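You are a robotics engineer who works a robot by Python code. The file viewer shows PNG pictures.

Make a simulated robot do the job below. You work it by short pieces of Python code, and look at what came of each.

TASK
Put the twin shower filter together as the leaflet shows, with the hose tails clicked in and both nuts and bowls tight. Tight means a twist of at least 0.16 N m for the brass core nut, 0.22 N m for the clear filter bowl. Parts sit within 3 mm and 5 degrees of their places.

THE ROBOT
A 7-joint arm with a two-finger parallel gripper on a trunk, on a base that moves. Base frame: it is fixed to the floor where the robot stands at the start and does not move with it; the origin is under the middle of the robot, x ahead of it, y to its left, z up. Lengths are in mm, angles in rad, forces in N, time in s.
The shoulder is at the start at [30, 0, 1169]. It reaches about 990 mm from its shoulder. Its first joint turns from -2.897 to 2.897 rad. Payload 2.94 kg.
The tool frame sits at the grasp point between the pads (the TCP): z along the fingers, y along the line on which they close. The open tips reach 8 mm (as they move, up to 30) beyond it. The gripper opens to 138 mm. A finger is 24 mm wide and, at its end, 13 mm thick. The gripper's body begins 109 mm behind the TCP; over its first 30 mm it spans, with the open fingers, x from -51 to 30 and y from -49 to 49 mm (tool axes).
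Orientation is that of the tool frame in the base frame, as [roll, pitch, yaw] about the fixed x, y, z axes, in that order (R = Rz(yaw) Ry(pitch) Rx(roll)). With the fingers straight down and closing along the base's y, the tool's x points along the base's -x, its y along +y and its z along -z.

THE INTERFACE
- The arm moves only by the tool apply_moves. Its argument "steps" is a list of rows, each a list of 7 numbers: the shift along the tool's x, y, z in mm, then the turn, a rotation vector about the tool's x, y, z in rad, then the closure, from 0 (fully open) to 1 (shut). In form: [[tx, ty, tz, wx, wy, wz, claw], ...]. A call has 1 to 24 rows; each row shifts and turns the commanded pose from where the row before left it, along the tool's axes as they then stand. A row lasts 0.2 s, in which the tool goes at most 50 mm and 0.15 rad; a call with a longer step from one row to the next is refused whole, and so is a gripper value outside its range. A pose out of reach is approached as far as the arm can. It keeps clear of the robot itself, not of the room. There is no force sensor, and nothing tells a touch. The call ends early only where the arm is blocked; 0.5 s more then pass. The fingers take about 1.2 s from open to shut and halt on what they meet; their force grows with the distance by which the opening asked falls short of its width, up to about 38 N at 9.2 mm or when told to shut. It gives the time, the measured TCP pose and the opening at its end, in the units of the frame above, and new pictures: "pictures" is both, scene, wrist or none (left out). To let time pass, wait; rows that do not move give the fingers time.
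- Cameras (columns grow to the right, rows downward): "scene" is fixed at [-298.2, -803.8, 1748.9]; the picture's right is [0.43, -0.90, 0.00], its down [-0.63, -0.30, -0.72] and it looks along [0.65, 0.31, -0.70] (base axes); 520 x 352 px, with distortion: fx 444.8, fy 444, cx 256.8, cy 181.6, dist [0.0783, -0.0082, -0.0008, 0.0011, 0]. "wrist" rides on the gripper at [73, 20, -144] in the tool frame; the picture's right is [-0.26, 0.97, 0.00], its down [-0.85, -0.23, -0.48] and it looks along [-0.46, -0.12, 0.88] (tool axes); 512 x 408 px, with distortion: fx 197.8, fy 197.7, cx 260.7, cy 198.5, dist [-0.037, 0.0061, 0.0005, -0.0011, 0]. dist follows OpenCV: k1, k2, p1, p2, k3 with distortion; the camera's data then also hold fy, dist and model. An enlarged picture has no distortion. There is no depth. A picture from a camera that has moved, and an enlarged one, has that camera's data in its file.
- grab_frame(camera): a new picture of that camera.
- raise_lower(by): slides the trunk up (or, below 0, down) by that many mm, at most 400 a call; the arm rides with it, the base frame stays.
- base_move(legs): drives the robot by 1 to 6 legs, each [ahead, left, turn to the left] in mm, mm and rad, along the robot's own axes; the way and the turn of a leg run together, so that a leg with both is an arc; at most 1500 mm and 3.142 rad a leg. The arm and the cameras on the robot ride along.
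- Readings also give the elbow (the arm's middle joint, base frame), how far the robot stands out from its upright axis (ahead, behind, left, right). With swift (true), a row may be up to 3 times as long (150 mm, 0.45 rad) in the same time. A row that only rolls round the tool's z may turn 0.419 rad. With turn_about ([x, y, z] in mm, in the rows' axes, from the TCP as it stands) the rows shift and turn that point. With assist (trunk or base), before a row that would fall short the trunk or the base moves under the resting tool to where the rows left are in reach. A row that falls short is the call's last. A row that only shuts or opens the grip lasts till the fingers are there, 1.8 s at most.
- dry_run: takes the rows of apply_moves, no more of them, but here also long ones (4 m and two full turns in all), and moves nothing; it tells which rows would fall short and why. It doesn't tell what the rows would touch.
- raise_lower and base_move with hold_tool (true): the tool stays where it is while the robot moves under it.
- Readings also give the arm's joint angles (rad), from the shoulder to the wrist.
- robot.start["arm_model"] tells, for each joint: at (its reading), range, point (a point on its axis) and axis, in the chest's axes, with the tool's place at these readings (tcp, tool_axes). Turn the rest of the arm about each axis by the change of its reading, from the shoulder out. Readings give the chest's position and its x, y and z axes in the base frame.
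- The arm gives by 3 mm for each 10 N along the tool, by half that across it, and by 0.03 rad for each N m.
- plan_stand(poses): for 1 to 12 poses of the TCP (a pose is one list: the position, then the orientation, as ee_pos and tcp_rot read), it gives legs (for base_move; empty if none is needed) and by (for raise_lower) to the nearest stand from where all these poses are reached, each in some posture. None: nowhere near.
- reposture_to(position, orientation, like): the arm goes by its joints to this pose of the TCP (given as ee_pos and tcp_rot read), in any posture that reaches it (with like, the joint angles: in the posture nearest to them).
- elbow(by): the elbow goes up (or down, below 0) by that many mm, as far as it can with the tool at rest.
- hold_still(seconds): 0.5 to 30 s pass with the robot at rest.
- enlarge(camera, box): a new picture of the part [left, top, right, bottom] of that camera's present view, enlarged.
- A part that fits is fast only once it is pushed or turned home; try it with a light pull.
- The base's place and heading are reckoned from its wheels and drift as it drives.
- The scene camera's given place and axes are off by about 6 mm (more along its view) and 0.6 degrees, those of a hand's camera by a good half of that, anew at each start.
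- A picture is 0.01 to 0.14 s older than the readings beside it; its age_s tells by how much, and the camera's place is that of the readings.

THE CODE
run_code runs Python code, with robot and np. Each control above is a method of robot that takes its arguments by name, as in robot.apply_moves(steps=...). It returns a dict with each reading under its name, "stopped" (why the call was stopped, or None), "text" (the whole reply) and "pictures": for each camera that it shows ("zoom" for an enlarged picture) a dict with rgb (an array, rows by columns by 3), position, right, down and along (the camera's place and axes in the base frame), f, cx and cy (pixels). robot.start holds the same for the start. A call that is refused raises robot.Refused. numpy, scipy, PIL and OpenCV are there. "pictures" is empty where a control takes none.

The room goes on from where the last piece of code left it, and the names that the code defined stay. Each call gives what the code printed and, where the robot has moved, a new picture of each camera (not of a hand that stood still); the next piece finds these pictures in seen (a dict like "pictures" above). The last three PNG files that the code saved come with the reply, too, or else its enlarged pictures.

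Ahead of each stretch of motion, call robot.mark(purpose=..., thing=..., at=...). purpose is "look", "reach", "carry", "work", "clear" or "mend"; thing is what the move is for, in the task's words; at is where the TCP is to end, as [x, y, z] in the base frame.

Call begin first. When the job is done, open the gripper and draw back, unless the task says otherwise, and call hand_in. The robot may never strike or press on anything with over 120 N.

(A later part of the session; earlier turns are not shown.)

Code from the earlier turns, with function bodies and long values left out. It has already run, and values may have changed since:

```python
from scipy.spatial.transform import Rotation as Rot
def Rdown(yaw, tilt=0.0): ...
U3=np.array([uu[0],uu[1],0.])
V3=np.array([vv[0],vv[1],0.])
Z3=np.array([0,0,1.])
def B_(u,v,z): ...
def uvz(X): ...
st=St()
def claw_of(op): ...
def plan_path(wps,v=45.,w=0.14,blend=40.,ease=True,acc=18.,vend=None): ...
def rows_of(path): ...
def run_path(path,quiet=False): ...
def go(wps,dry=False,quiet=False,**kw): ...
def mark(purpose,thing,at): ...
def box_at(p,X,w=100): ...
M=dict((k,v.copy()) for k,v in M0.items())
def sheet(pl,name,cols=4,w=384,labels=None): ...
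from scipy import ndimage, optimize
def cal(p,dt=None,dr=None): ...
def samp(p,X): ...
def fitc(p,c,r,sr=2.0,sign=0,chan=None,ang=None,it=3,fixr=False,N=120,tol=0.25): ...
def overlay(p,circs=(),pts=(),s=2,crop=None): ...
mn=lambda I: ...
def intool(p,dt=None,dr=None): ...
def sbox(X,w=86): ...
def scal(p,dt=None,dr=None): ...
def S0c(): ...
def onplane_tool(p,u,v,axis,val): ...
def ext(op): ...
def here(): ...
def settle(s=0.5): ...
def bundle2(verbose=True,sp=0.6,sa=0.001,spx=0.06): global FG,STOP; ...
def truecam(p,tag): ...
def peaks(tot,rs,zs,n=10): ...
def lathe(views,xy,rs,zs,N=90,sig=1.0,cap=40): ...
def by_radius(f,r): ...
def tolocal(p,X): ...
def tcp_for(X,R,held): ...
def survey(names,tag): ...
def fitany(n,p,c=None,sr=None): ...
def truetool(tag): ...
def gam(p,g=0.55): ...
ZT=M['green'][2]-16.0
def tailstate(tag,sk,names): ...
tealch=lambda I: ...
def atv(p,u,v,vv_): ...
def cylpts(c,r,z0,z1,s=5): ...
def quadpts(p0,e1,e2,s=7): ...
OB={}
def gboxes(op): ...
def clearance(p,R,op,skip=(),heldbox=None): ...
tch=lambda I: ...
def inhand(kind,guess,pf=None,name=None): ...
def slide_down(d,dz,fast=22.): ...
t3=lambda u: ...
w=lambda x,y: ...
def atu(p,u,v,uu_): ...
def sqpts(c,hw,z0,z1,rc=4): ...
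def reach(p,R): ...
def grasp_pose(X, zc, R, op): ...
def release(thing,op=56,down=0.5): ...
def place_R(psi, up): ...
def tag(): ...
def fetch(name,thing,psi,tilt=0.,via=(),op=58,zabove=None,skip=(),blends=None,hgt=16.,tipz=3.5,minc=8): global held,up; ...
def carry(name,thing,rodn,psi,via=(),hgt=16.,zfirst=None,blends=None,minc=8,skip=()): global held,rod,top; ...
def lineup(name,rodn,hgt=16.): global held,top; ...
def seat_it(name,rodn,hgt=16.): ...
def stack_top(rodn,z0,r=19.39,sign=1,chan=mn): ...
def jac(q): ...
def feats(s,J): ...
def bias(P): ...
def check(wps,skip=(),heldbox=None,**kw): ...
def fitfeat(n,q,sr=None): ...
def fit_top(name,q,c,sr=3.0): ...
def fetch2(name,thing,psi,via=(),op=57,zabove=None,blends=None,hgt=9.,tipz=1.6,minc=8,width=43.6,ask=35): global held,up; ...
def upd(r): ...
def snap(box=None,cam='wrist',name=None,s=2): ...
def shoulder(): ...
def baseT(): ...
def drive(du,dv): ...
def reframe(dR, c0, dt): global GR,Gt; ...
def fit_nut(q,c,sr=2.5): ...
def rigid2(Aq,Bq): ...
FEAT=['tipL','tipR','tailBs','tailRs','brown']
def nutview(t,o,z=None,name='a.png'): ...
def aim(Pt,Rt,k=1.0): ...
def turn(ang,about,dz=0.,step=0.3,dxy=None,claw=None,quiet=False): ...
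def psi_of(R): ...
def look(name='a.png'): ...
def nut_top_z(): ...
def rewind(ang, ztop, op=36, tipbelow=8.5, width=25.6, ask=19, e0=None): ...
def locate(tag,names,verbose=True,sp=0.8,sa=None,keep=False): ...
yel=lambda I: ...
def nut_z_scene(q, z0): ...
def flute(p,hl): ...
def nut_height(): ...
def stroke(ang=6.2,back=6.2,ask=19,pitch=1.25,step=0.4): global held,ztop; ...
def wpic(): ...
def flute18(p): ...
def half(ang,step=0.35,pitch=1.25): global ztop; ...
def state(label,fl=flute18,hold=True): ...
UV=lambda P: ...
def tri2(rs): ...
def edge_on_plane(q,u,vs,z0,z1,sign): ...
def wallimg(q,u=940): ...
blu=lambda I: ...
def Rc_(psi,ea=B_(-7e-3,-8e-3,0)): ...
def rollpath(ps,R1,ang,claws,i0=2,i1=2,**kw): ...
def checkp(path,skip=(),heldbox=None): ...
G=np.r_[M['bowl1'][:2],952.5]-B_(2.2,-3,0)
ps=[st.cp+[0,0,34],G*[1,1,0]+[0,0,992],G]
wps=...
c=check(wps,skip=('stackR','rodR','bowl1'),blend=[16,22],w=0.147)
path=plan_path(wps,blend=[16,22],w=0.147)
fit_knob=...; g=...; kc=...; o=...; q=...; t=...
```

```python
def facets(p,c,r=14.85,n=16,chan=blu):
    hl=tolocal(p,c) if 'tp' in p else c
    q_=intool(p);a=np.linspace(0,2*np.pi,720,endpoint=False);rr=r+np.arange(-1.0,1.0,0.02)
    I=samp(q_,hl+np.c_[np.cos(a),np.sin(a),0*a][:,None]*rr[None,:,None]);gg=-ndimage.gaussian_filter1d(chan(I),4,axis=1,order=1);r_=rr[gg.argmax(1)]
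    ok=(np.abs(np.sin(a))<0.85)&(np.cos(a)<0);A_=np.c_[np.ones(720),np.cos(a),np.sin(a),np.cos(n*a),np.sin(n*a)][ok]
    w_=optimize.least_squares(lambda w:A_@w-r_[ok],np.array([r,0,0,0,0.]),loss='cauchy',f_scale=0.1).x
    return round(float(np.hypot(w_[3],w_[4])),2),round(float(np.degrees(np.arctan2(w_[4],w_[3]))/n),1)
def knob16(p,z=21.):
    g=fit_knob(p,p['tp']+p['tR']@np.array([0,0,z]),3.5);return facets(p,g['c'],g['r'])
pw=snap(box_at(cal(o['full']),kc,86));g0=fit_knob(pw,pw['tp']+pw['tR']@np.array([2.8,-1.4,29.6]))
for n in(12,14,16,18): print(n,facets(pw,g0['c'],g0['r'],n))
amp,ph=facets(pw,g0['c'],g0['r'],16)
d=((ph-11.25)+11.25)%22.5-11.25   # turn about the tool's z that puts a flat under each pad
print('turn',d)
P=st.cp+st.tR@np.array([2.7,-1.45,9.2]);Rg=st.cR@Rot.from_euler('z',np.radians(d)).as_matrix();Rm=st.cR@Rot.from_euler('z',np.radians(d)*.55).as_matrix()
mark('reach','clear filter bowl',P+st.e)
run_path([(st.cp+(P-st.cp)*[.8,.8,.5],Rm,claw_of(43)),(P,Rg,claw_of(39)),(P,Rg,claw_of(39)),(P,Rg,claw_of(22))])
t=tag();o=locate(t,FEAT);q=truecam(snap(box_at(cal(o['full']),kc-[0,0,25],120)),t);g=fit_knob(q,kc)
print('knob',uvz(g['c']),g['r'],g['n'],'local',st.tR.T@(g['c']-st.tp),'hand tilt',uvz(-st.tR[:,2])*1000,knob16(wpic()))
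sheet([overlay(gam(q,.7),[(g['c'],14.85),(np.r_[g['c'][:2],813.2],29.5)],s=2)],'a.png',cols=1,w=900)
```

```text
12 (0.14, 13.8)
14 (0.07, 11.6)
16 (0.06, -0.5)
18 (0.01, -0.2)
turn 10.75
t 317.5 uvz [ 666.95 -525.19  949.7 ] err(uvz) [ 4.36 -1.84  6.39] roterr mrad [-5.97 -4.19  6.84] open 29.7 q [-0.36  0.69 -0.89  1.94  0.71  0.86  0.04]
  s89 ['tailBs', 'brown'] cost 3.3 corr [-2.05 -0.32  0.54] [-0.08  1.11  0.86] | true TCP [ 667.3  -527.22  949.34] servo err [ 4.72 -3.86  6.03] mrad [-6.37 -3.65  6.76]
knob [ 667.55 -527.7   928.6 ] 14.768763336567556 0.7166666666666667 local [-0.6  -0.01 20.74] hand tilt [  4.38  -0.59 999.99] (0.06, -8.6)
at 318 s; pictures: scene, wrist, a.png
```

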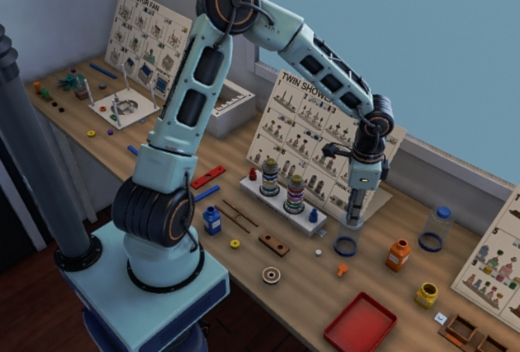

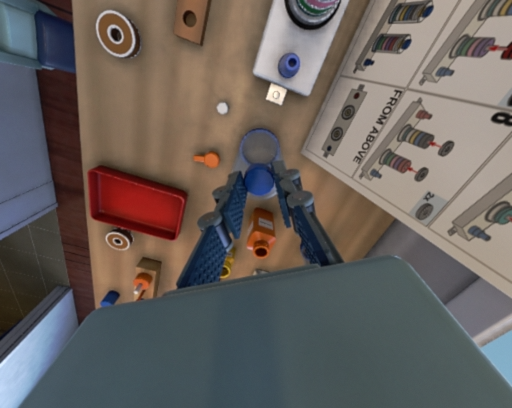

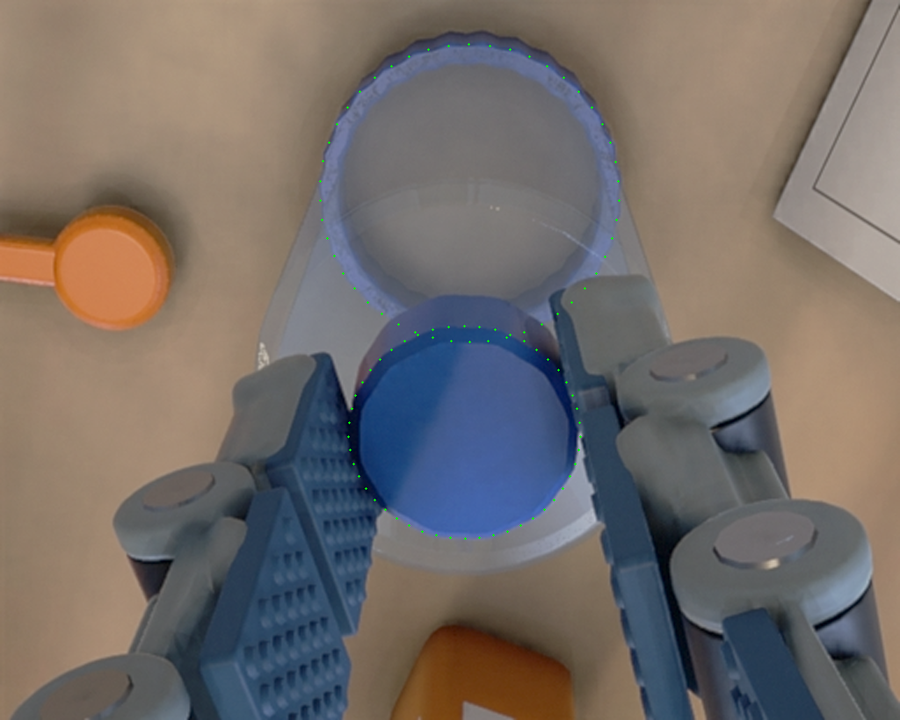

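```python
def knob12(p,z=21.):
    g=fit_knob(p,p['tp']+p['tR']@np.array([0,0,z]),3.5);return facets(p,g['c'],g['r'],12)
def fit_collar(q,c,sr=3.0,span=72,r=29.65):
    d=uvz(q['position']-c);a0=np.degrees(np.arctan2(d[1],d[0]))
    return fitc(q,c,r,sr=sr,sign=-1,chan=lambda I:(I[...,2]-I[...,0])/(I.sum(-1)+30)*300,ang=(a0-span,a0+span),fixr=True,tol=0.5)
print('facets',knob12(wpic()))
bot=np.r_[g['c'][:2],ZT]
qc=truecam(snap(box_at(cal(o['full']),bot,86)),t);f=fit_collar(qc,bot);print('collar wrist',uvz(f['c']),f['n'],f['rms'])
qs=scal(snap(sbox(bot,60),cam='scene'));f2=fit_collar(qs,bot);print('collar scene',uvz(f2['c']),f2['n'],f2['rms'])
hk=st.tR.T@(g['c']-st.tp);held=st.tR.T@(np.r_[f['c'][:2],ZT]-st.tp);up=(hk-held)/np.linalg.norm(hk-held);print(hk,held,up)
sheet([overlay(gam(qc,.7),[(f['c'],29.65)],s=2),overlay(gam(qs,.7),[(f2['c'],29.65)],s=2)],'a.png',cols=2,w=780)
rod=M['tipL'].copy();c_=st.claw
Rn=Rot.from_rotvec(B_(7e-3,8e-3,0)).as_matrix()@place_R(np.radians(171),up)
H=tcp_for(np.r_[rod[:2],929.],place_R(np.radians(171),up),held)-B_(2.0,-3.2,3.0)
a=st.cp.copy()
wps=[(a+[0,0,30],Rc_(-48),c_),(B_(663,-505,1060),Rc_(-5),c_),(B_(662.5,-430,1104),Rc_(45),c_),(H*[1,1,0]+[0,0,1104],Rc_(160),c_),(H,Rn,c_)]
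bl=[15,40,40,14];hb=(held+[-30,-30,-130],held+[30,30,0])
c=check(wps,skip=('bowl1','stackL','rodL'),heldbox=hb,blend=bl,w=0.147)
for p_,R_,_ in plan_path(wps,blend=bl,w=0.147): print(uvz(p_+R_@held).round(),round(psi_of(R_)),end='; ')
```

```text
facets (0.14, 3.1)
collar wrist [ 667.74 -527.81  799.95] 0.775 0.21203272297377868
collar scene [ 668.42 -527.08  799.95] 0.9833333333333333 0.20641037116722308
[-0.6  -0.01 20.74] [ -1.19   0.51 149.38] [ 0. -0. -1.]
  check: 30 rows; nearest (14.3, 'stackR', 12, 20, array([ 663., -344., 1104.])) | every row is in reach
[ 663. -523.  803.] -53; [ 663. -523.  823.] -48; [ 663. -519.  841.] -40; [ 663. -515.  858.] -31; [ 663. -512.  874.] -23; [ 663. -508.  891.] -15; [ 663. -503.  906.] -6; [ 663. -493.  917.] 2; [ 663. -481.  924.] 10; [ 663. -468.  931.] 18; [ 662. -455.  939.] 27; [ 662. -443.  946.] 35; [ 662. -430.  952.] 43; [ 662. -418.  955.] 52; [ 662. -405.  955.] 60; [ 661. -392.  955.] 68; [ 661. -380.  955.] 76; [ 661. -367.  955.] 85; [ 661. -355.  955.] 93; [ 661. -342.  955.] 101; [ 661. -329.  955.] 109; [ 661. -317.  955.] 118; [ 661. -304.  955.] 126; [ 660. -292.  955.] 134; [ 660. -279.  955.] 143; [ 660. -267.  955.] 151; [ 661. -255.  954.] 159; [ 661. -253.  941.] 165; [ 661. -253.  930.] 169; [ 661. -253.  926.] 171;
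at 318 s; pictures: scene, wrist, a.png
```

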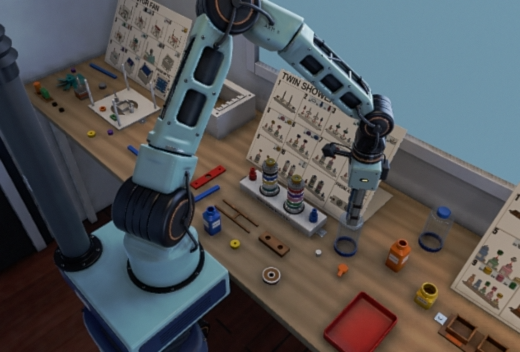

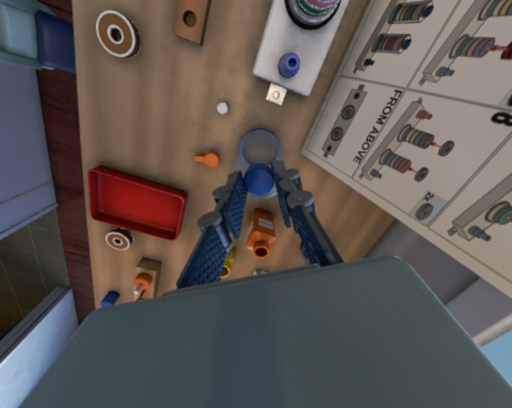

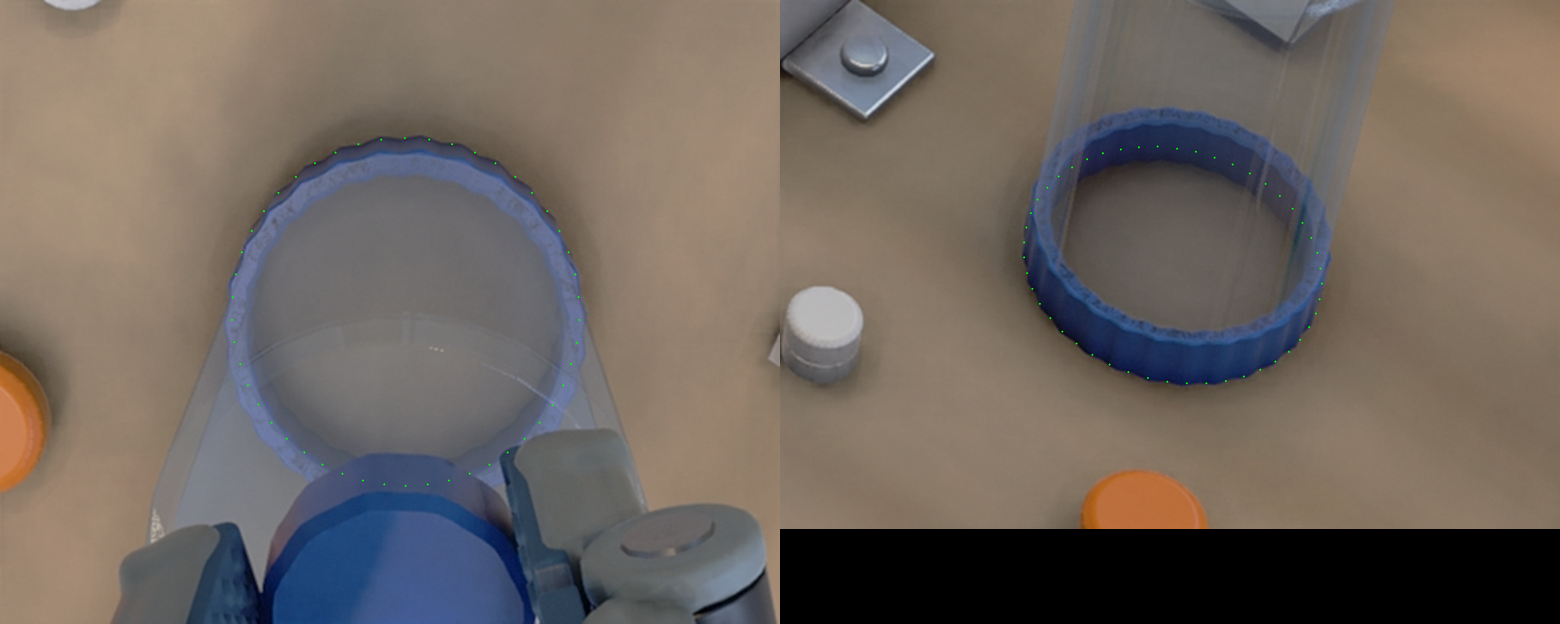

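```python
H=H+[0,0,2];wps[-1]=(H,Rn,c_)
mark('carry','clear filter bowl',H)
go(wps,blend=bl,w=0.147);settle()
def bowlview(t,o,name='a.png',sr=4.):
    global held,hk,up
    kc=st.tp+st.tR@hk;bot=st.tp+st.tR@held
    qk=truecam(snap(box_at(cal(o['full']),kc,86)),t);g=fit_knob(qk,kc,3.)
    qc=truecam(snap(box_at(cal(o['full']),bot,86)),t);f=fit_collar(qc,bot,sr)
    qs=scal(snap(sbox(bot,60),cam='scene'));f2=fit_collar(qs,f['c']+[0,0,0.8],sr)
    r0=np.r_[rod[:2],0]
    print('  knob-rod',uvz(g['c']-r0),'r %.2f n %.2f'%(g['r'],g['n']),'| collar-rod',uvz(f['c']-r0),'n %.2f'%f['n'],'| scene',uvz(f2['c']-r0),'n %.2f'%f2['n'],'| tilt mrad',uvz(g['c']-f['c'])[:2]/0.1286)
    print('  in hand: knob',st.tR.T@(g['c']-st.tp),'collar',st.tR.T@(f['c']-st.tp),'facets',knob12(wpic(),hk[2]))
    cs=[(f['c'],29.65),(np.r_[rod[:2],924.8],21.8),(np.r_[rod[:2],841.3],25)]
    sheet([overlay(gam(qc,.7),cs,s=2),overlay(gam(qs,.7),cs,s=2)],name,cols=2,w=780);return g,f,f2
t=tag();o=locate(t,FEAT);g,f,f2=bowlview(t,o)
```

```text
t 324.4 uvz [ 662.59 -254.5  1081.4 ] err(uvz) [-0.41 -0.43  4.01] roterr mrad [-4.31 -7.84 12.49] open 29.7 q [-0.48  0.26 -0.24  1.87  0.08  1.01 -2.79]
  s90 ['tipL', 'tipR', 'tailBs', 'tailRs', 'brown'] cost 1.4 corr [0.57 0.23 0.01] [ 0.78 -0.15  2.09] | true TCP [ 662.25 -256.56 1081.99] servo err [-0.74 -2.5   4.6 ] mrad [-4.62 -7.79 10.77]
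  knob-rod [  -2.69    0.7  1061.25] r 14.74 n 0.62 | collar-rod [ -2.46   0.78 932.6 ] n 0.57 | scene [ -2.5    0.87 933.4 ] n 0.97 | tilt mrad [-1.77 -0.61]
  in hand: knob [-0.53  0.03 20.74] collar [ -0.83   0.73 149.38] facets (0.15, 3.0)
at 325 s; pictures: scene, wrist, a.png
```

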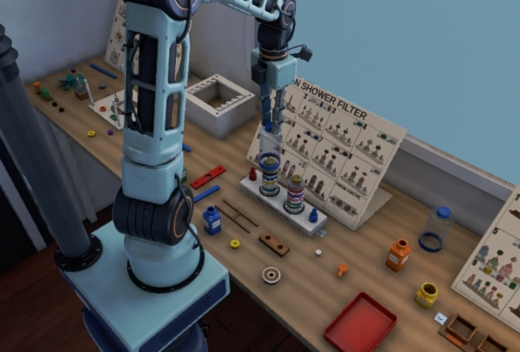

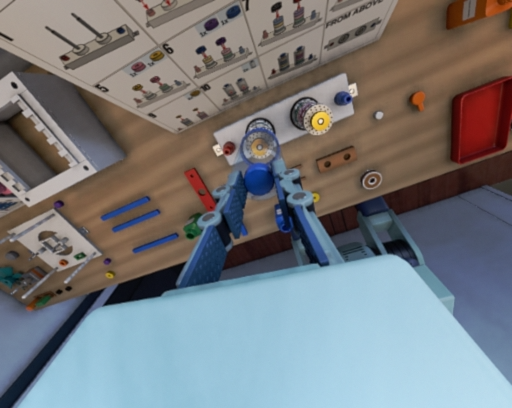

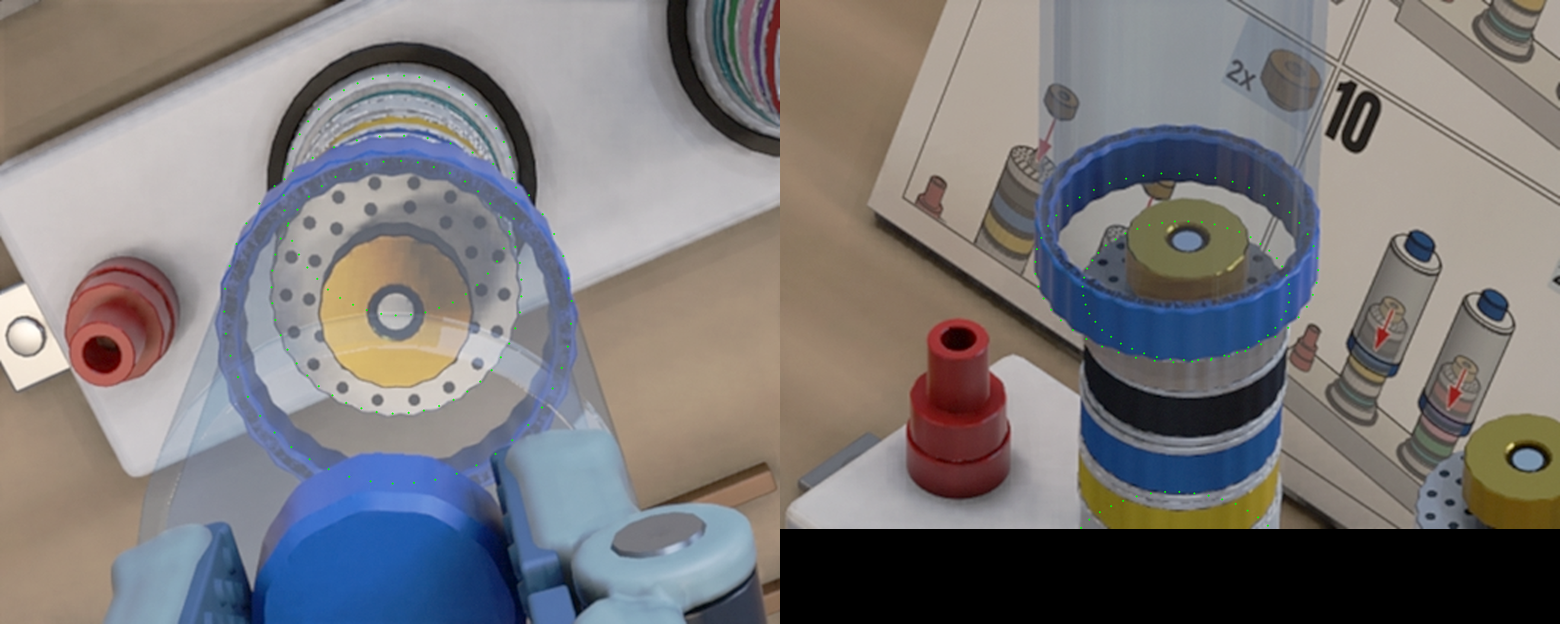

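```python
hk=st.tR.T@(g['c']-st.tp);held=st.tR.T@(f['c']-st.tp)
d=np.r_[rod[:2],f['c'][2]]-f['c'];a=st.cp.copy()
P1=a+d*0.9+[0,0,-5];P2=a+d+B_(-1.5,0.4,0)+[0,0,845.2-f['c'][2]]
mark('carry','clear filter bowl',P2+st.e)
go([(P1,st.cR,st.claw),(P2,st.cR,st.claw)],blend=2,v=16,acc=6);settle()
t=tag();o=locate(t,['tipR','tailBs','tailRs','brown']);g,f,f2=bowlview(t,o)
```

```text
t 327.1 uvz [ 665.03 -254.78  995.1 ] err(uvz) [ 1.08 -0.35  5.12] roterr mrad [-3.34 -7.98  8.48] open 29.7 q [-0.48  0.4  -0.25  1.97  0.14  0.79 -2.85]
  s91 ['tipR', 'tailBs', 'tailRs', 'brown'] cost 1.2 corr [ 0.61 -0.23  0.7 ] [-0.48  0.07  2.28] | true TCP [ 664.4  -256.95  993.89] servo err [ 0.45 -2.51  3.91] mrad [-4.13 -7.76 11.  ]
  knob-rod [ -0.51   0.29 973.15] r 14.75 n 0.65 | collar-rod [ -0.04   0.15 844.51] n 0.91 | scene [ -0.32   0.7  845.31] n 0.86 | tilt mrad [-3.67  1.09]
  in hand: knob [-0.5   0.05 20.74] collar [ -0.51   0.99 149.38] facets (0.15, 3.1)
at 328 s; pictures: scene, wrist, a.png
```

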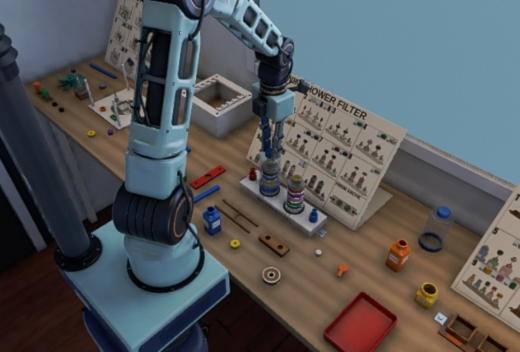

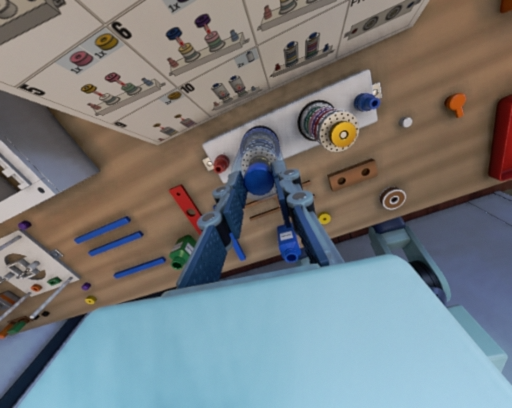

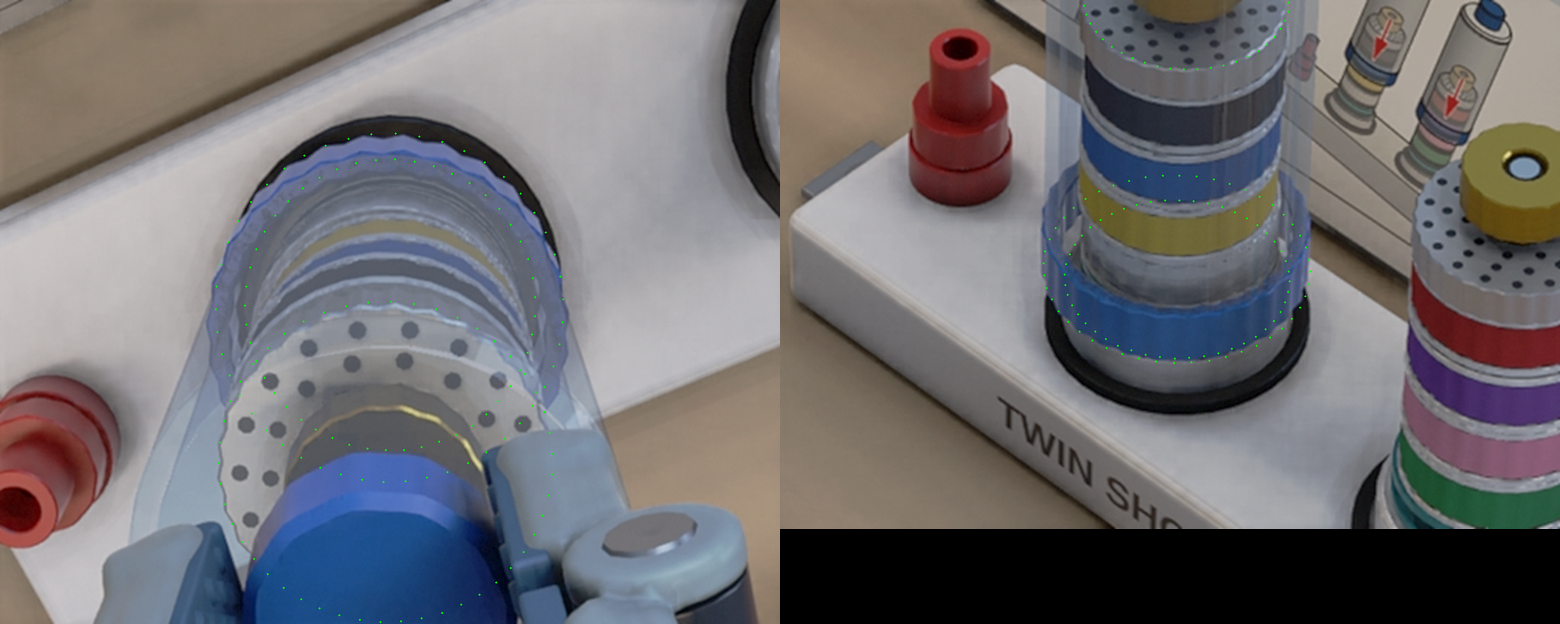

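```python
hk=st.tR.T@(g['c']-st.tp);held=st.tR.T@(f['c']-st.tp);E0=st.e.copy()
P=st.cp+B_(0.1,-0.2,-8.5)
mark('carry','clear filter bowl',P+st.e)
run_path([(st.cp+(P-st.cp)*k,st.cR,st.claw) for k in(.25,.55,.85,1)]);settle()
t=tag();o=locate(t,['tipR','tailBs','tailRs','brown']);g,f,f2=bowlview(t,o)
def bowl_height(z0,show_=None):
    """height of the collar's lower edge and of its top edge from the scene camera, the bowl being on the rod's axis"""
    q=scal(snap(sbox(np.r_[rod[:2],z0+4],50),cam='scene'));d=uvz(q['position']-rod);a0=np.arctan2(d[1],d[0])
    a=a0+np.radians(np.linspace(-35,35,60));D=np.cos(a)[:,None]*U3+np.sin(a)[:,None]*V3
    zs=np.arange(z0-8,z0+22,0.05);I=samp(q,np.r_[rod[:2],0]+29.65*D[:,None]+zs[None,:,None]*Z3).mean(0)
    b=(I[:,2]-I[:,0]);g_=ndimage.gaussian_filter1d(b,4,order=1);lo=zs<z0+7
    return zs[lo][g_[lo].argmax()]-0.8,zs[~lo][g_[~lo].argmin()],q
print(bowl_height(f['c'][2])[:2])
```

```text
t 328.8 uvz [ 665.1  -255.29  990.1 ] err(uvz) [ 1.05 -0.65  8.62] roterr mrad [-3.34 -7.98  8.48] open 29.7 q [-0.48  0.41 -0.24  1.97  0.14  0.78 -2.85]
  s92 ['tipR', 'tailBs', 'tailRs', 'brown'] cost 0.8 corr [ 0.01 -0.55  0.41] [-0.14  0.36  2.56] | true TCP [ 665.09 -257.32  988.85] servo err [ 1.03 -2.68  7.37] mrad [-5.18 -6.58 11.03]
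  knob-rod [  0.19  -0.11 968.11] r 14.74 n 0.70 | collar-rod [  0.32  -0.38 839.47] n 0.88 | scene [ -0.67   0.03 840.27] n 0.75 | tilt mrad [-0.99  2.16]
  in hand: knob [-0.45  0.05 20.74] collar [ -0.66   1.02 149.38] facets (0.15, 3.0)
(np.float64(838.9660104606818), np.float64(854.3160104606685))
at 329 s; pictures: scene, wrist, a.png
```

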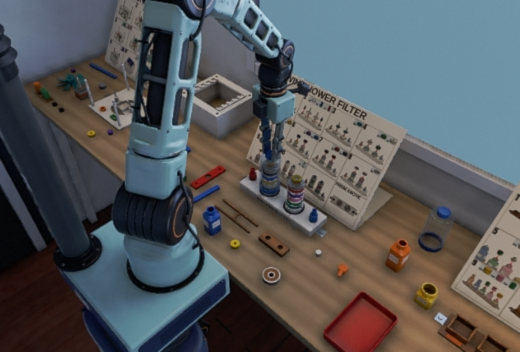

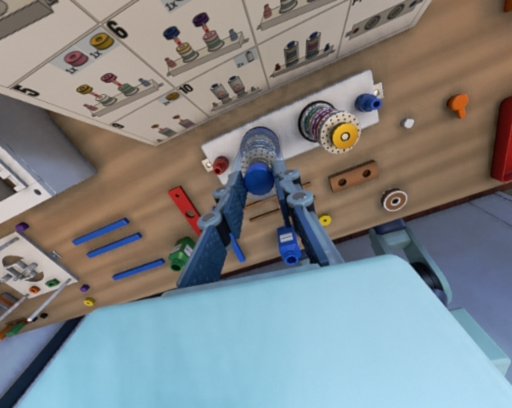

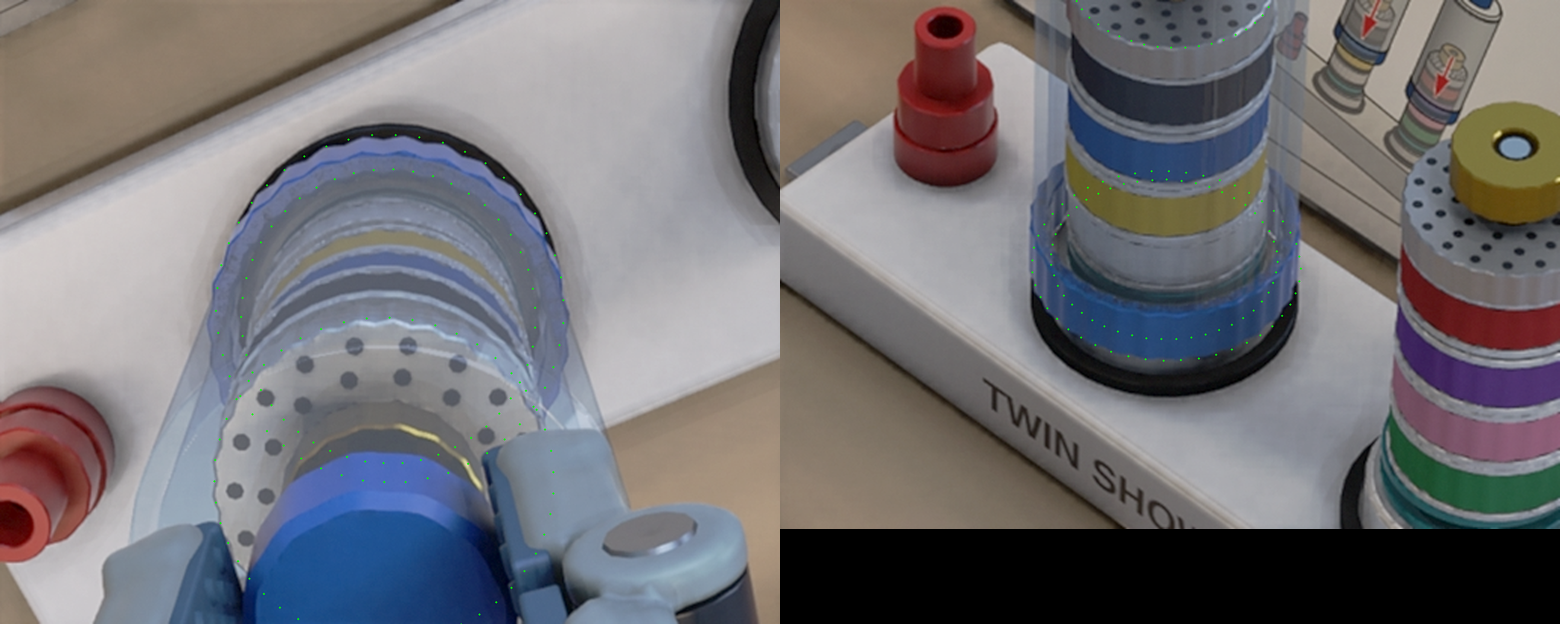

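```python
zb=bowl_height(839.2)[0];mark('work','clear filter bowl',st.tp-[0,0,7])
turn(6.2,np.array([-0.5,0.3,0]),dz=-2.8,step=0.38)
z=bowl_height(zb-2.5);print('rim %.2f top %.2f sank %.2f'%(z[0],z[1],zb-z[0]))
t=tag();o=locate(t,['tipR','tailBs','tailRs','brown']);g,f,f2=bowlview(t,o)
```

```text
t 333.3 uvz [ 664.88 -256.43  986.4 ] err(uvz) [ 0.85 -1.84  7.72] roterr mrad [ -8.11 -10.06  13.29] open 29.7 q [-1.26  1.06 -1.46  1.97  1.13  1.29  2.57]
rim 836.60 top 852.00 sank 2.35
  s93 ['tipR', 'tailBs', 'tailRs', 'brown'] cost 5.1 corr [0.58 0.99 0.13] [ 0.47 -0.14 13.77] | true TCP [ 664.95 -257.25  986.15] servo err [ 0.92 -2.65  7.47] mrad [-7.58 -9.84 26.96]
  knob-rod [  0.08  -0.11 965.41] r 14.76 n 0.67 | collar-rod [  0.32  -0.29 836.76] n 0.82 | scene [ -0.76  -0.4  837.56] n 0.79 | tilt mrad [-1.85  1.38]
  in hand: knob [-0.49  0.04 20.74] collar [ -1.11   0.6  149.38] facets (0.15, 3.0)
at 333 s; pictures: scene, wrist, a.png
```

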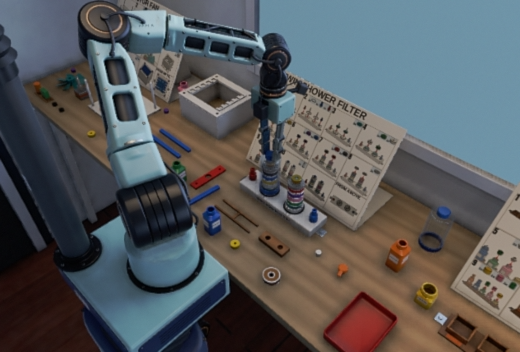

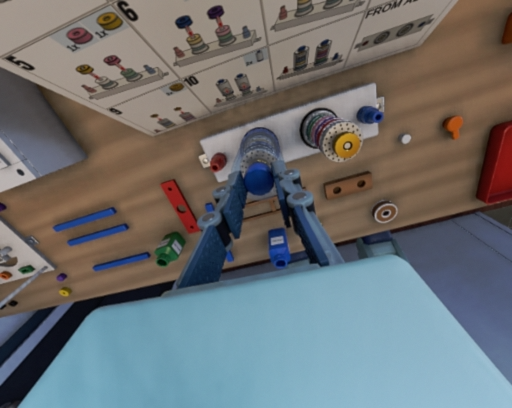

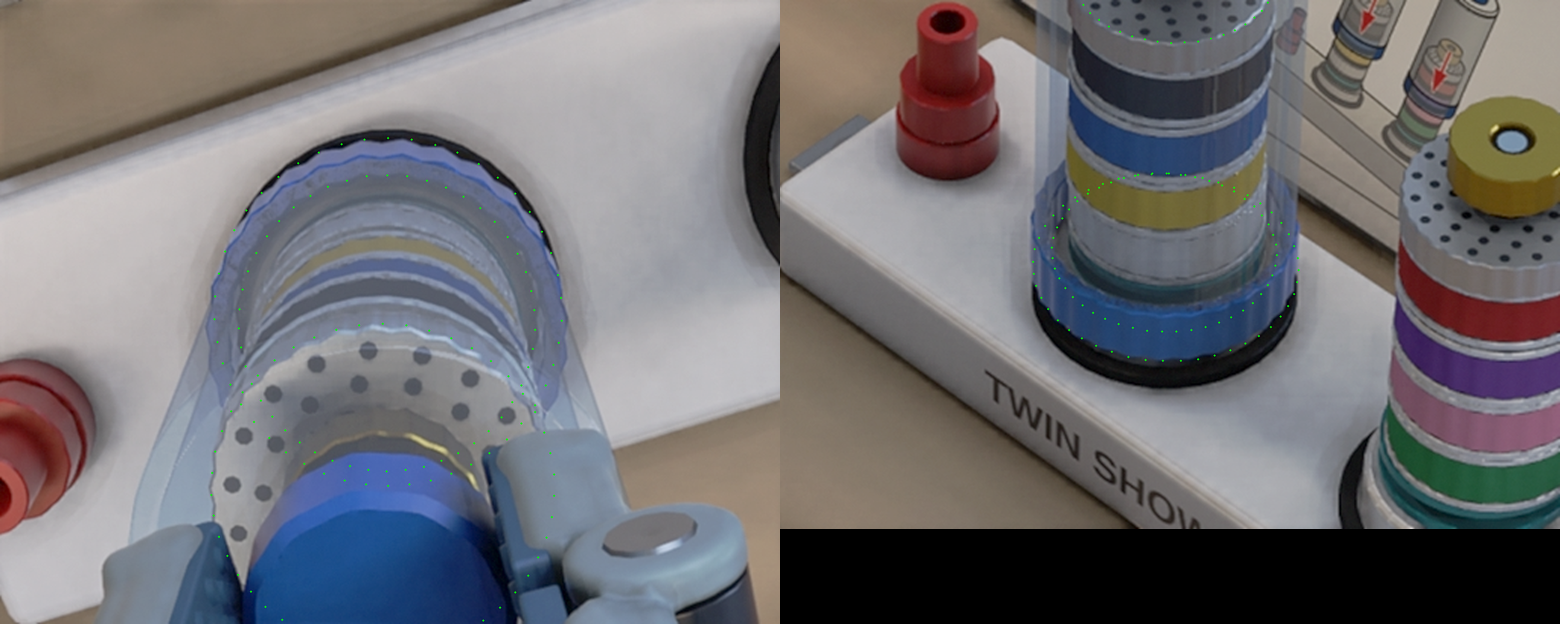

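```python
zb=836.7;E0=B_(1.0,-2.6,3.9)
def rewind_b(ang,zb,op=42,tipbelow=8.6,e0=None):
    P=np.r_[rod[:2],zb+128.65-tipbelow+30.6]-(E0 if e0 is None else e0);d=P-st.cp
    run_path([(st.cp+[0,0,d[2]*0.85],st.cR,st.claw),(st.cp+[0,0,d[2]*0.85],st.cR,claw_of(op))],quiet=True)
    d=P-st.cp;turn(-ang,np.zeros(3),dz=d[2],dxy=d*[1,1,0],step=0.4)
mark('work','clear filter bowl',st.tp-[0,0,2.5])
rewind_b(6.2,zb)
print('after rewind rim %.2f'%bowl_height(zb)[0])
run_path([(st.cp,st.cR,claw_of(22))],quiet=True);print('open',st.open,knob12(wpic(),22))
turn(6.2,np.zeros(3),dz=-2.5-0.5,step=0.38)
z=bowl_height(zb-2.5);print('rim %.2f top %.2f sank %.2f'%(z[0],z[1],zb-z[0]))
t=tag();o=locate(t,['tipR','tailBs','tailRs','brown']);hk=np.array([0,0,st.tp[2]-z[0]-128.7]);held=hk+[0,0,128.65];g,f,f2=bowlview(t,o)
```

```text
t 338.2 uvz [ 664.35 -255.56  986.2 ] err(uvz) [ 0.84 -1.07  2.75] roterr mrad [-8.79 -4.15 19.5 ] open 41.6 q [-0.49  0.41 -0.26  1.97  0.15  0.78 -2.86]
after rewind rim 836.60
open 30.1 (0.12, -3.4)
t 343.0 uvz [ 665.79 -253.66  983.4 ] err(uvz) [2.28 0.84 2.95] roterr mrad [-10.08  -8.88   4.29] open 30.1 q [-1.27  1.07 -1.47  1.97  1.14  1.29  2.58]
rim 834.05 top 849.50 sank 2.65
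  s94 ['tipR', 'tailBs', 'tailRs', 'brown'] cost 8.1 corr [ 0.85  1.4  -0.98] [ 0.23  0.48 15.8 ] | true TCP [ 664.87 -257.2   983.73] servo err [ 1.36 -2.7   3.28] mrad [-10.4   -9.08  18.24]
  knob-rod [ -0.02  -0.11 962.75] r 14.79 n 0.70 | collar-rod [ -1.95   0.72 834.1 ] n 0.82 | scene [ -0.7   -0.45 834.9 ] n 0.97 | tilt mrad [15.08 -6.47]
  in hand: knob [-0.5   0.03 20.97] collar [ -3.28  -0.66 149.61] facets (0.15, -2.0)
at 343 s; pictures: scene, wrist, a.png
```

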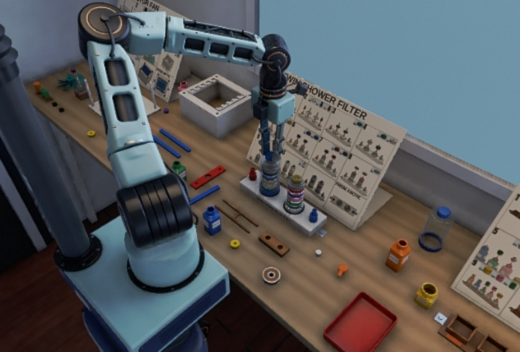

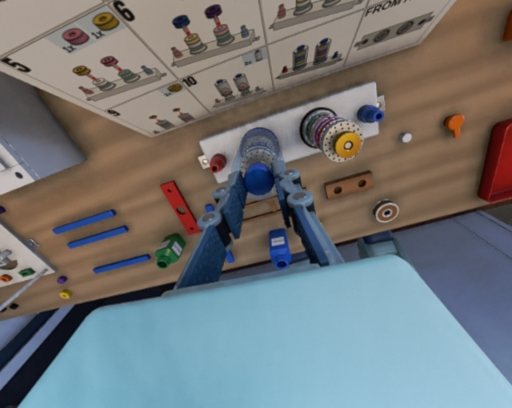

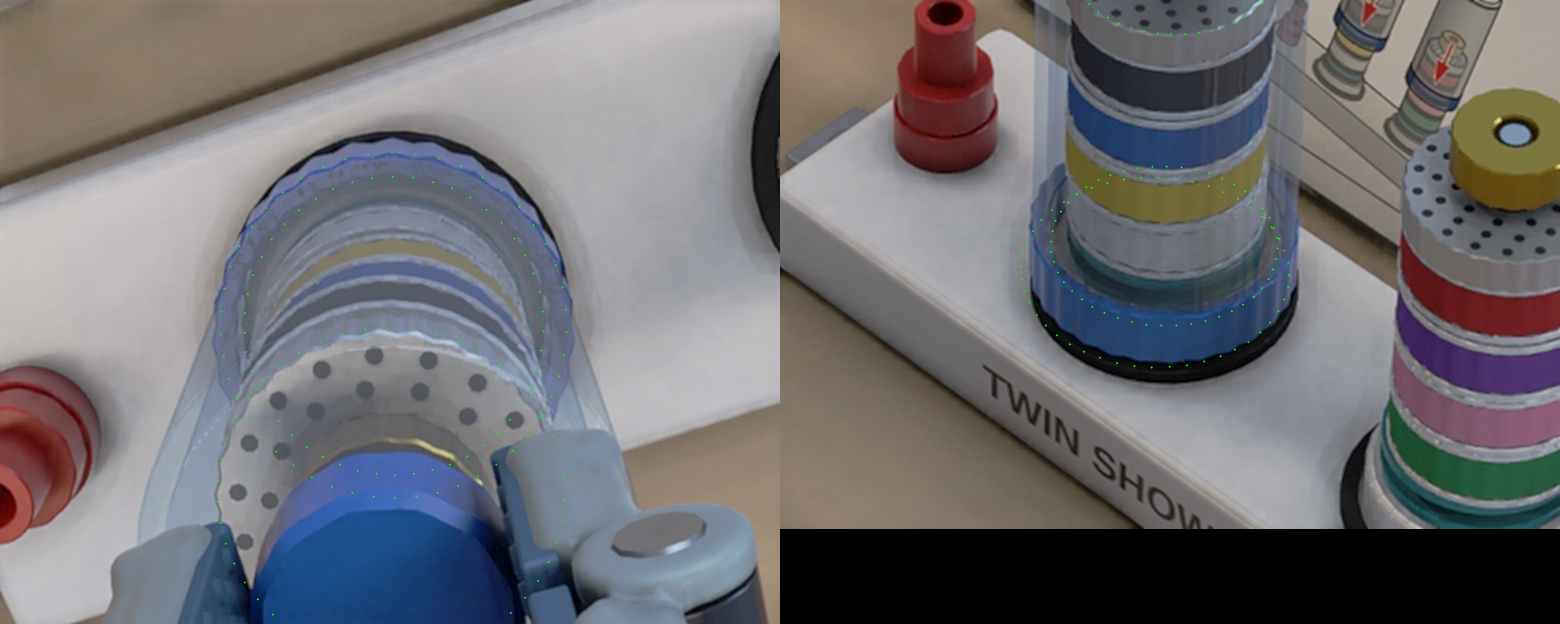

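```python
zb=834.05
def collar_phase(z0,ns=(24,26,28,30,32,36)):
    q=scal(snap(sbox(np.r_[rod[:2],z0+4],50),cam='scene'));d=uvz(q['position']-rod);a0=np.arctan2(d[1],d[0])
    a=a0+np.radians(np.linspace(-50,50,300));D=np.cos(a)[:,None]*U3+np.sin(a)[:,None]*V3
    I=samp(q,np.r_[rod[:2],0]+29.6*D[:,None]+np.arange(z0+2.5,z0+9,0.2)[None,:,None]*Z3).mean(1).sum(1);I=I-ndimage.gaussian_filter1d(I,25);I*=np.hanning(len(I))
    out={}
    for n in ns:
        c=(I*np.exp(1j*n*a)).sum();out[n]=(round(abs(c)/len(I),2),round(float(np.degrees(np.angle(c))/n),1))
    return out
print(collar_phase(zb))
FB=['tipR','tailBs','tailRs','brown'];FEAT=FB
mark('work','clear filter bowl',st.tp-[0,0,2])
rewind_b(6.2,zb,e0=B_(1.2,-2.7,3.3))
run_path([(st.cp,st.cR,1.0)],quiet=True)
k12=lambda p:knob12(p,21.5)
pa=state('gripped',fl=k12,hold=False);print(collar_phase(zb))
turn(3.7,np.zeros(3),dz=-1.5-0.3,step=0.35)
pb=state('turned',fl=k12)
z=bowl_height(zb-1.5);print('rim %.2f top %.2f sank %.2f'%(z[0],z[1],zb-z[0]));print(collar_phase(z[0]))
sheet([gam(pb,.7),gam(z[2],.7)],'a.png',cols=2,w=780)
```

```text
{24: (np.float64(0.32), 4.7), 26: (np.float64(0.73), -6.5), 28: (np.float64(1.04), -2.8), 30: (np.float64(1.04), 0.4), 32: (np.float64(0.73), 2.8), 36: (np.float64(0.19), 4.8)}
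t 347.4 uvz [ 665.49 -254.3   983.4 ] err(uvz) [2.18 0.1  2.  ] roterr mrad [-9.94 -4.96 11.5 ] open 41.6 q [-0.47  0.42 -0.24  1.97  0.14  0.77 -2.85]
gripped q7 -2.850 -> -2.850 read yaw err 9.5 -> 9.5 true yaw err 11.2 psi 171.64 flutes (0.13, -6.5) open 30.1 ['tipR', 'tailBs', 'tailRs', 'brown'] pos err [ 1.41 -2.81  2.27]
{24: (np.float64(0.28), 4.2), 26: (np.float64(0.79), 6.6), 28: (np.float64(1.07), -3.5), 30: (np.float64(0.9), -0.2), 32: (np.float64(0.46), 2.3), 36: (np.float64(0.24), 3.0)}
t 351.0 uvz [ 663.57 -254.57  982.1 ] err(uvz) [ 0.26 -0.17  2.5 ] roterr mrad [-12.74  -3.35   8.32] open 30.1 q [-1.12  0.7  -1.09  1.97  0.77  0.96  0.34]
turned q7 0.339 -> 0.344 read yaw err 8.3 -> -0.7 true yaw err 2.6 psi -40.85 flutes (0.14, -6.9) open 30.1 ['tailRs', 'brown'] pos err [ 0.95 -2.52  2.84]
rim 832.50 top 847.95 sank 1.55
{24: (np.float64(0.3), -4.8), 26: (np.float64(0.74), -1.0), 28: (np.float64(1.02), 2.2), 30: (np.float64(0.99), 4.9), 32: (np.float64(0.74), -4.3), 36: (np.float64(0.2), -0.3)}
at 351 s; pictures: scene, wrist, a.png
```

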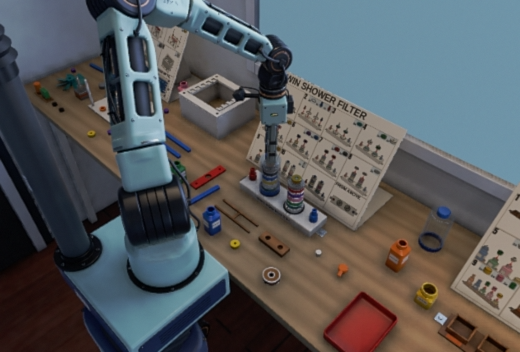

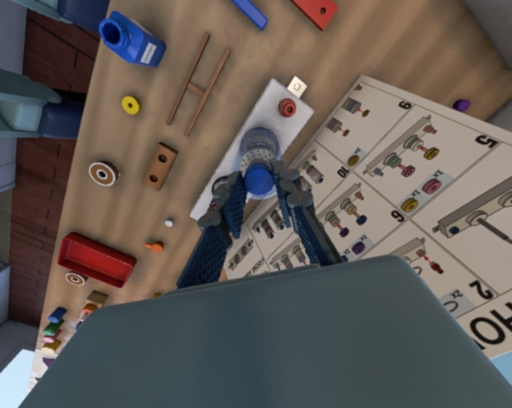

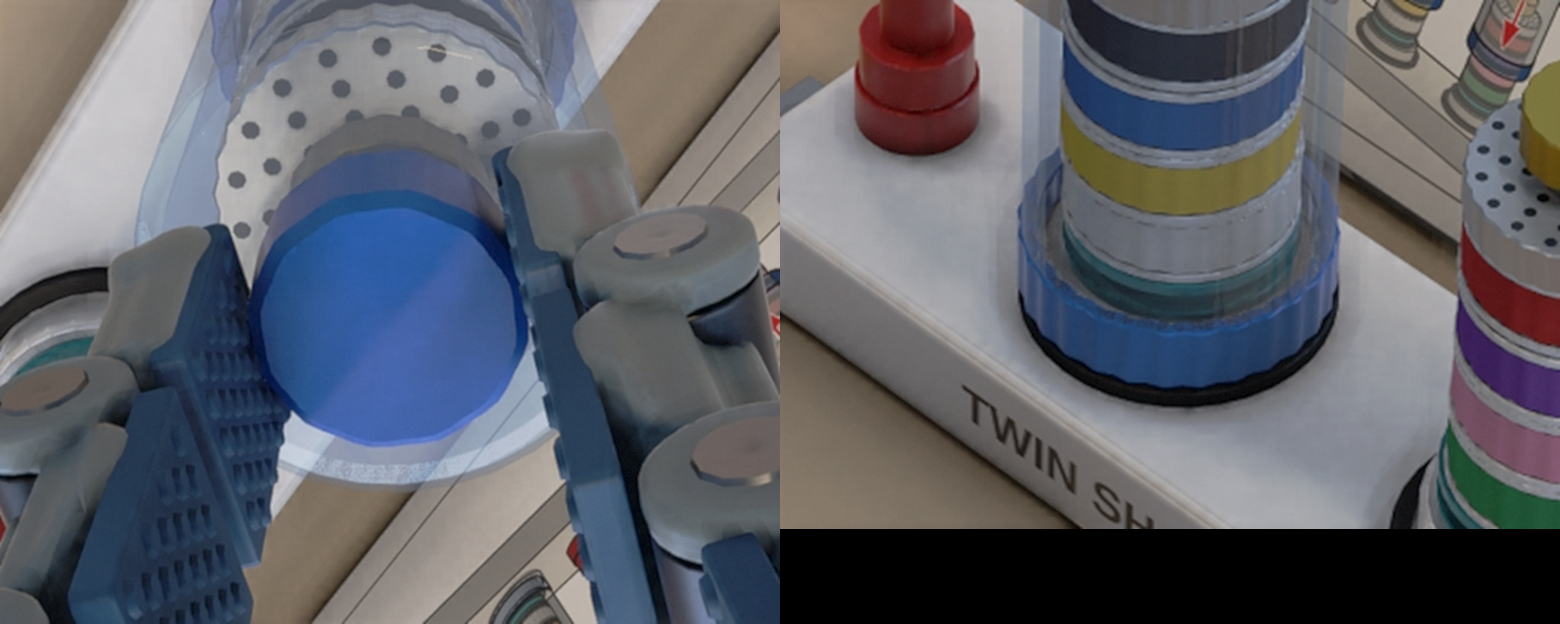

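```python
zb=z[0]
turn(1.2,np.zeros(3),dz=-0.45,step=0.2)
pc_=state('turned',fl=k12)
z=bowl_height(zb-0.5);print('rim %.2f top %.2f sank %.2f'%(z[0],z[1],zb-z[0]));print(collar_phase(z[0],(28,30)))
sheet([gam(pc_,.7),gam(z[2],.7)],'a.png',cols=2,w=780)
```

```text
t 353.2 uvz [ 664.11 -254.9   981.1 ] err(uvz) [ 0.8  -0.51  1.95] roterr mrad [-5.33 -3.97  2.31] open 30.1 q [-1.22  0.88 -1.3   1.97  0.98  1.12  1.39]
turned q7 1.386 -> 1.386 read yaw err 2.3 -> 2.3 true yaw err 2.0 psi -109.63 flutes (0.15, -6.9) open 30.1 ['tailRs', 'brown'] pos err [ 1.44 -2.77  2.94]
rim 832.00 top 847.40 sank 0.50
{28: (np.float64(1.0), -2.3), 30: (np.float64(0.96), 0.6)}
at 354 s; pictures: scene, wrist, a.png
```

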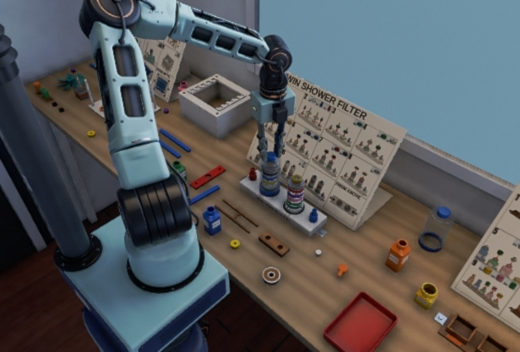

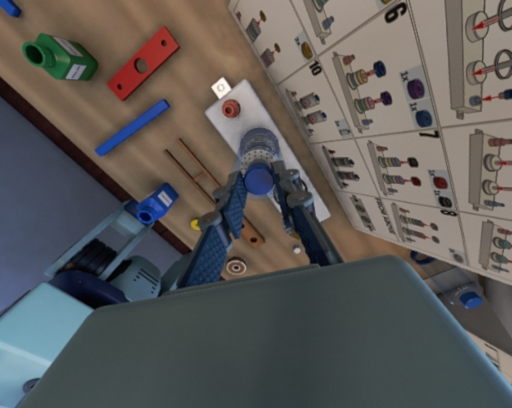

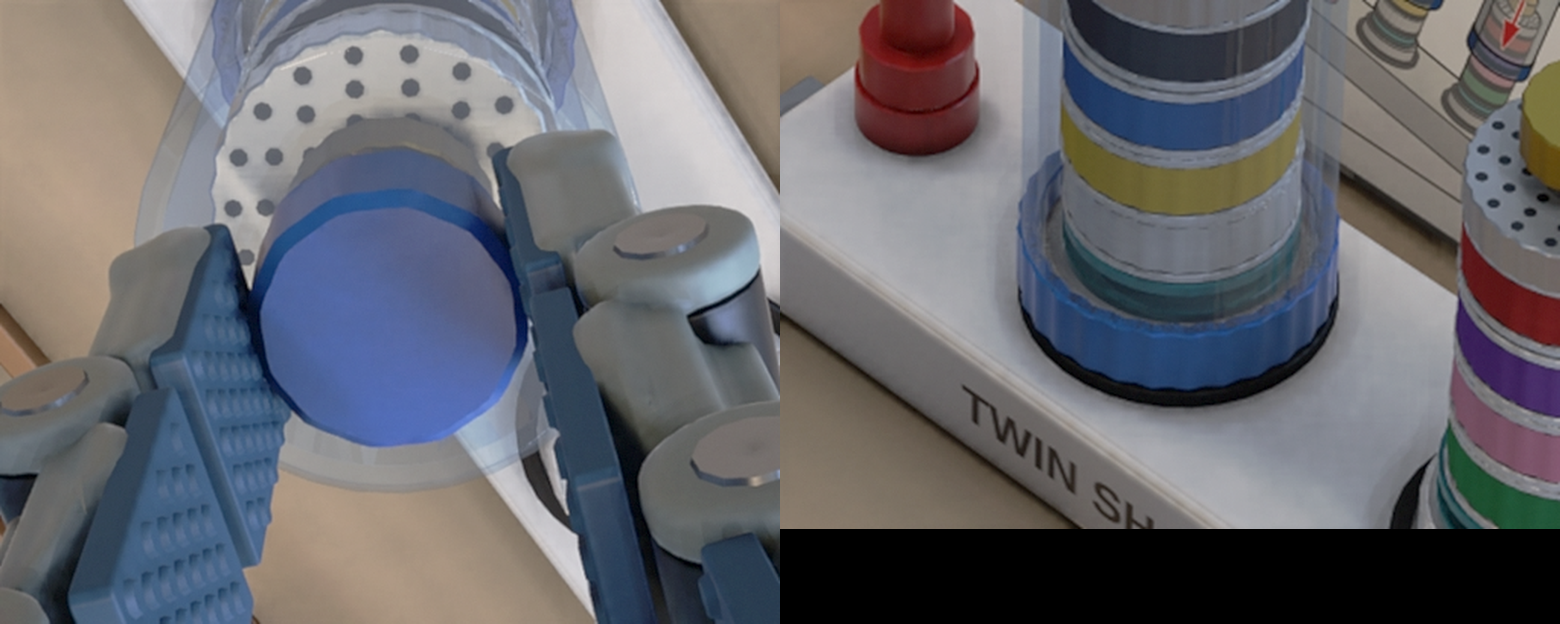

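```python
zb=z[0]
turn(1.3,np.zeros(3),dz=-0.45,step=0.2)
pc_=state('turned',fl=k12)
z=bowl_height(zb-0.5);print('rim %.2f top %.2f sank %.2f'%(z[0],z[1],zb-z[0]));print(collar_phase(z[0],(28,30)))
sheet([gam(pc_,.7),gam(z[2],.7)],'a.png',cols=2,w=780)
```

```text
t 355.6 uvz [ 664.96 -255.77  979.7 ] err(uvz) [ 1.65 -1.37  1.  ] roterr mrad [-10.13  -9.89   7.29] open 30.1 q [-1.26  1.08 -1.46  1.98  1.15  1.29  2.57]
turned q7 2.574 -> 2.578 read yaw err 7.3 -> 3.3 true yaw err 3.7 psi 175.98 flutes (0.14, -6.4) open 30.1 ['tipR', 'tailBs', 'tailRs', 'brown'] pos err [ 1.31 -2.7   2.51]
rim 831.50 top 849.00 sank 0.50
{28: (np.float64(0.98), 0.6), 30: (np.float64(0.84), 3.2)}
at 356 s; pictures: scene, wrist, a.png
```

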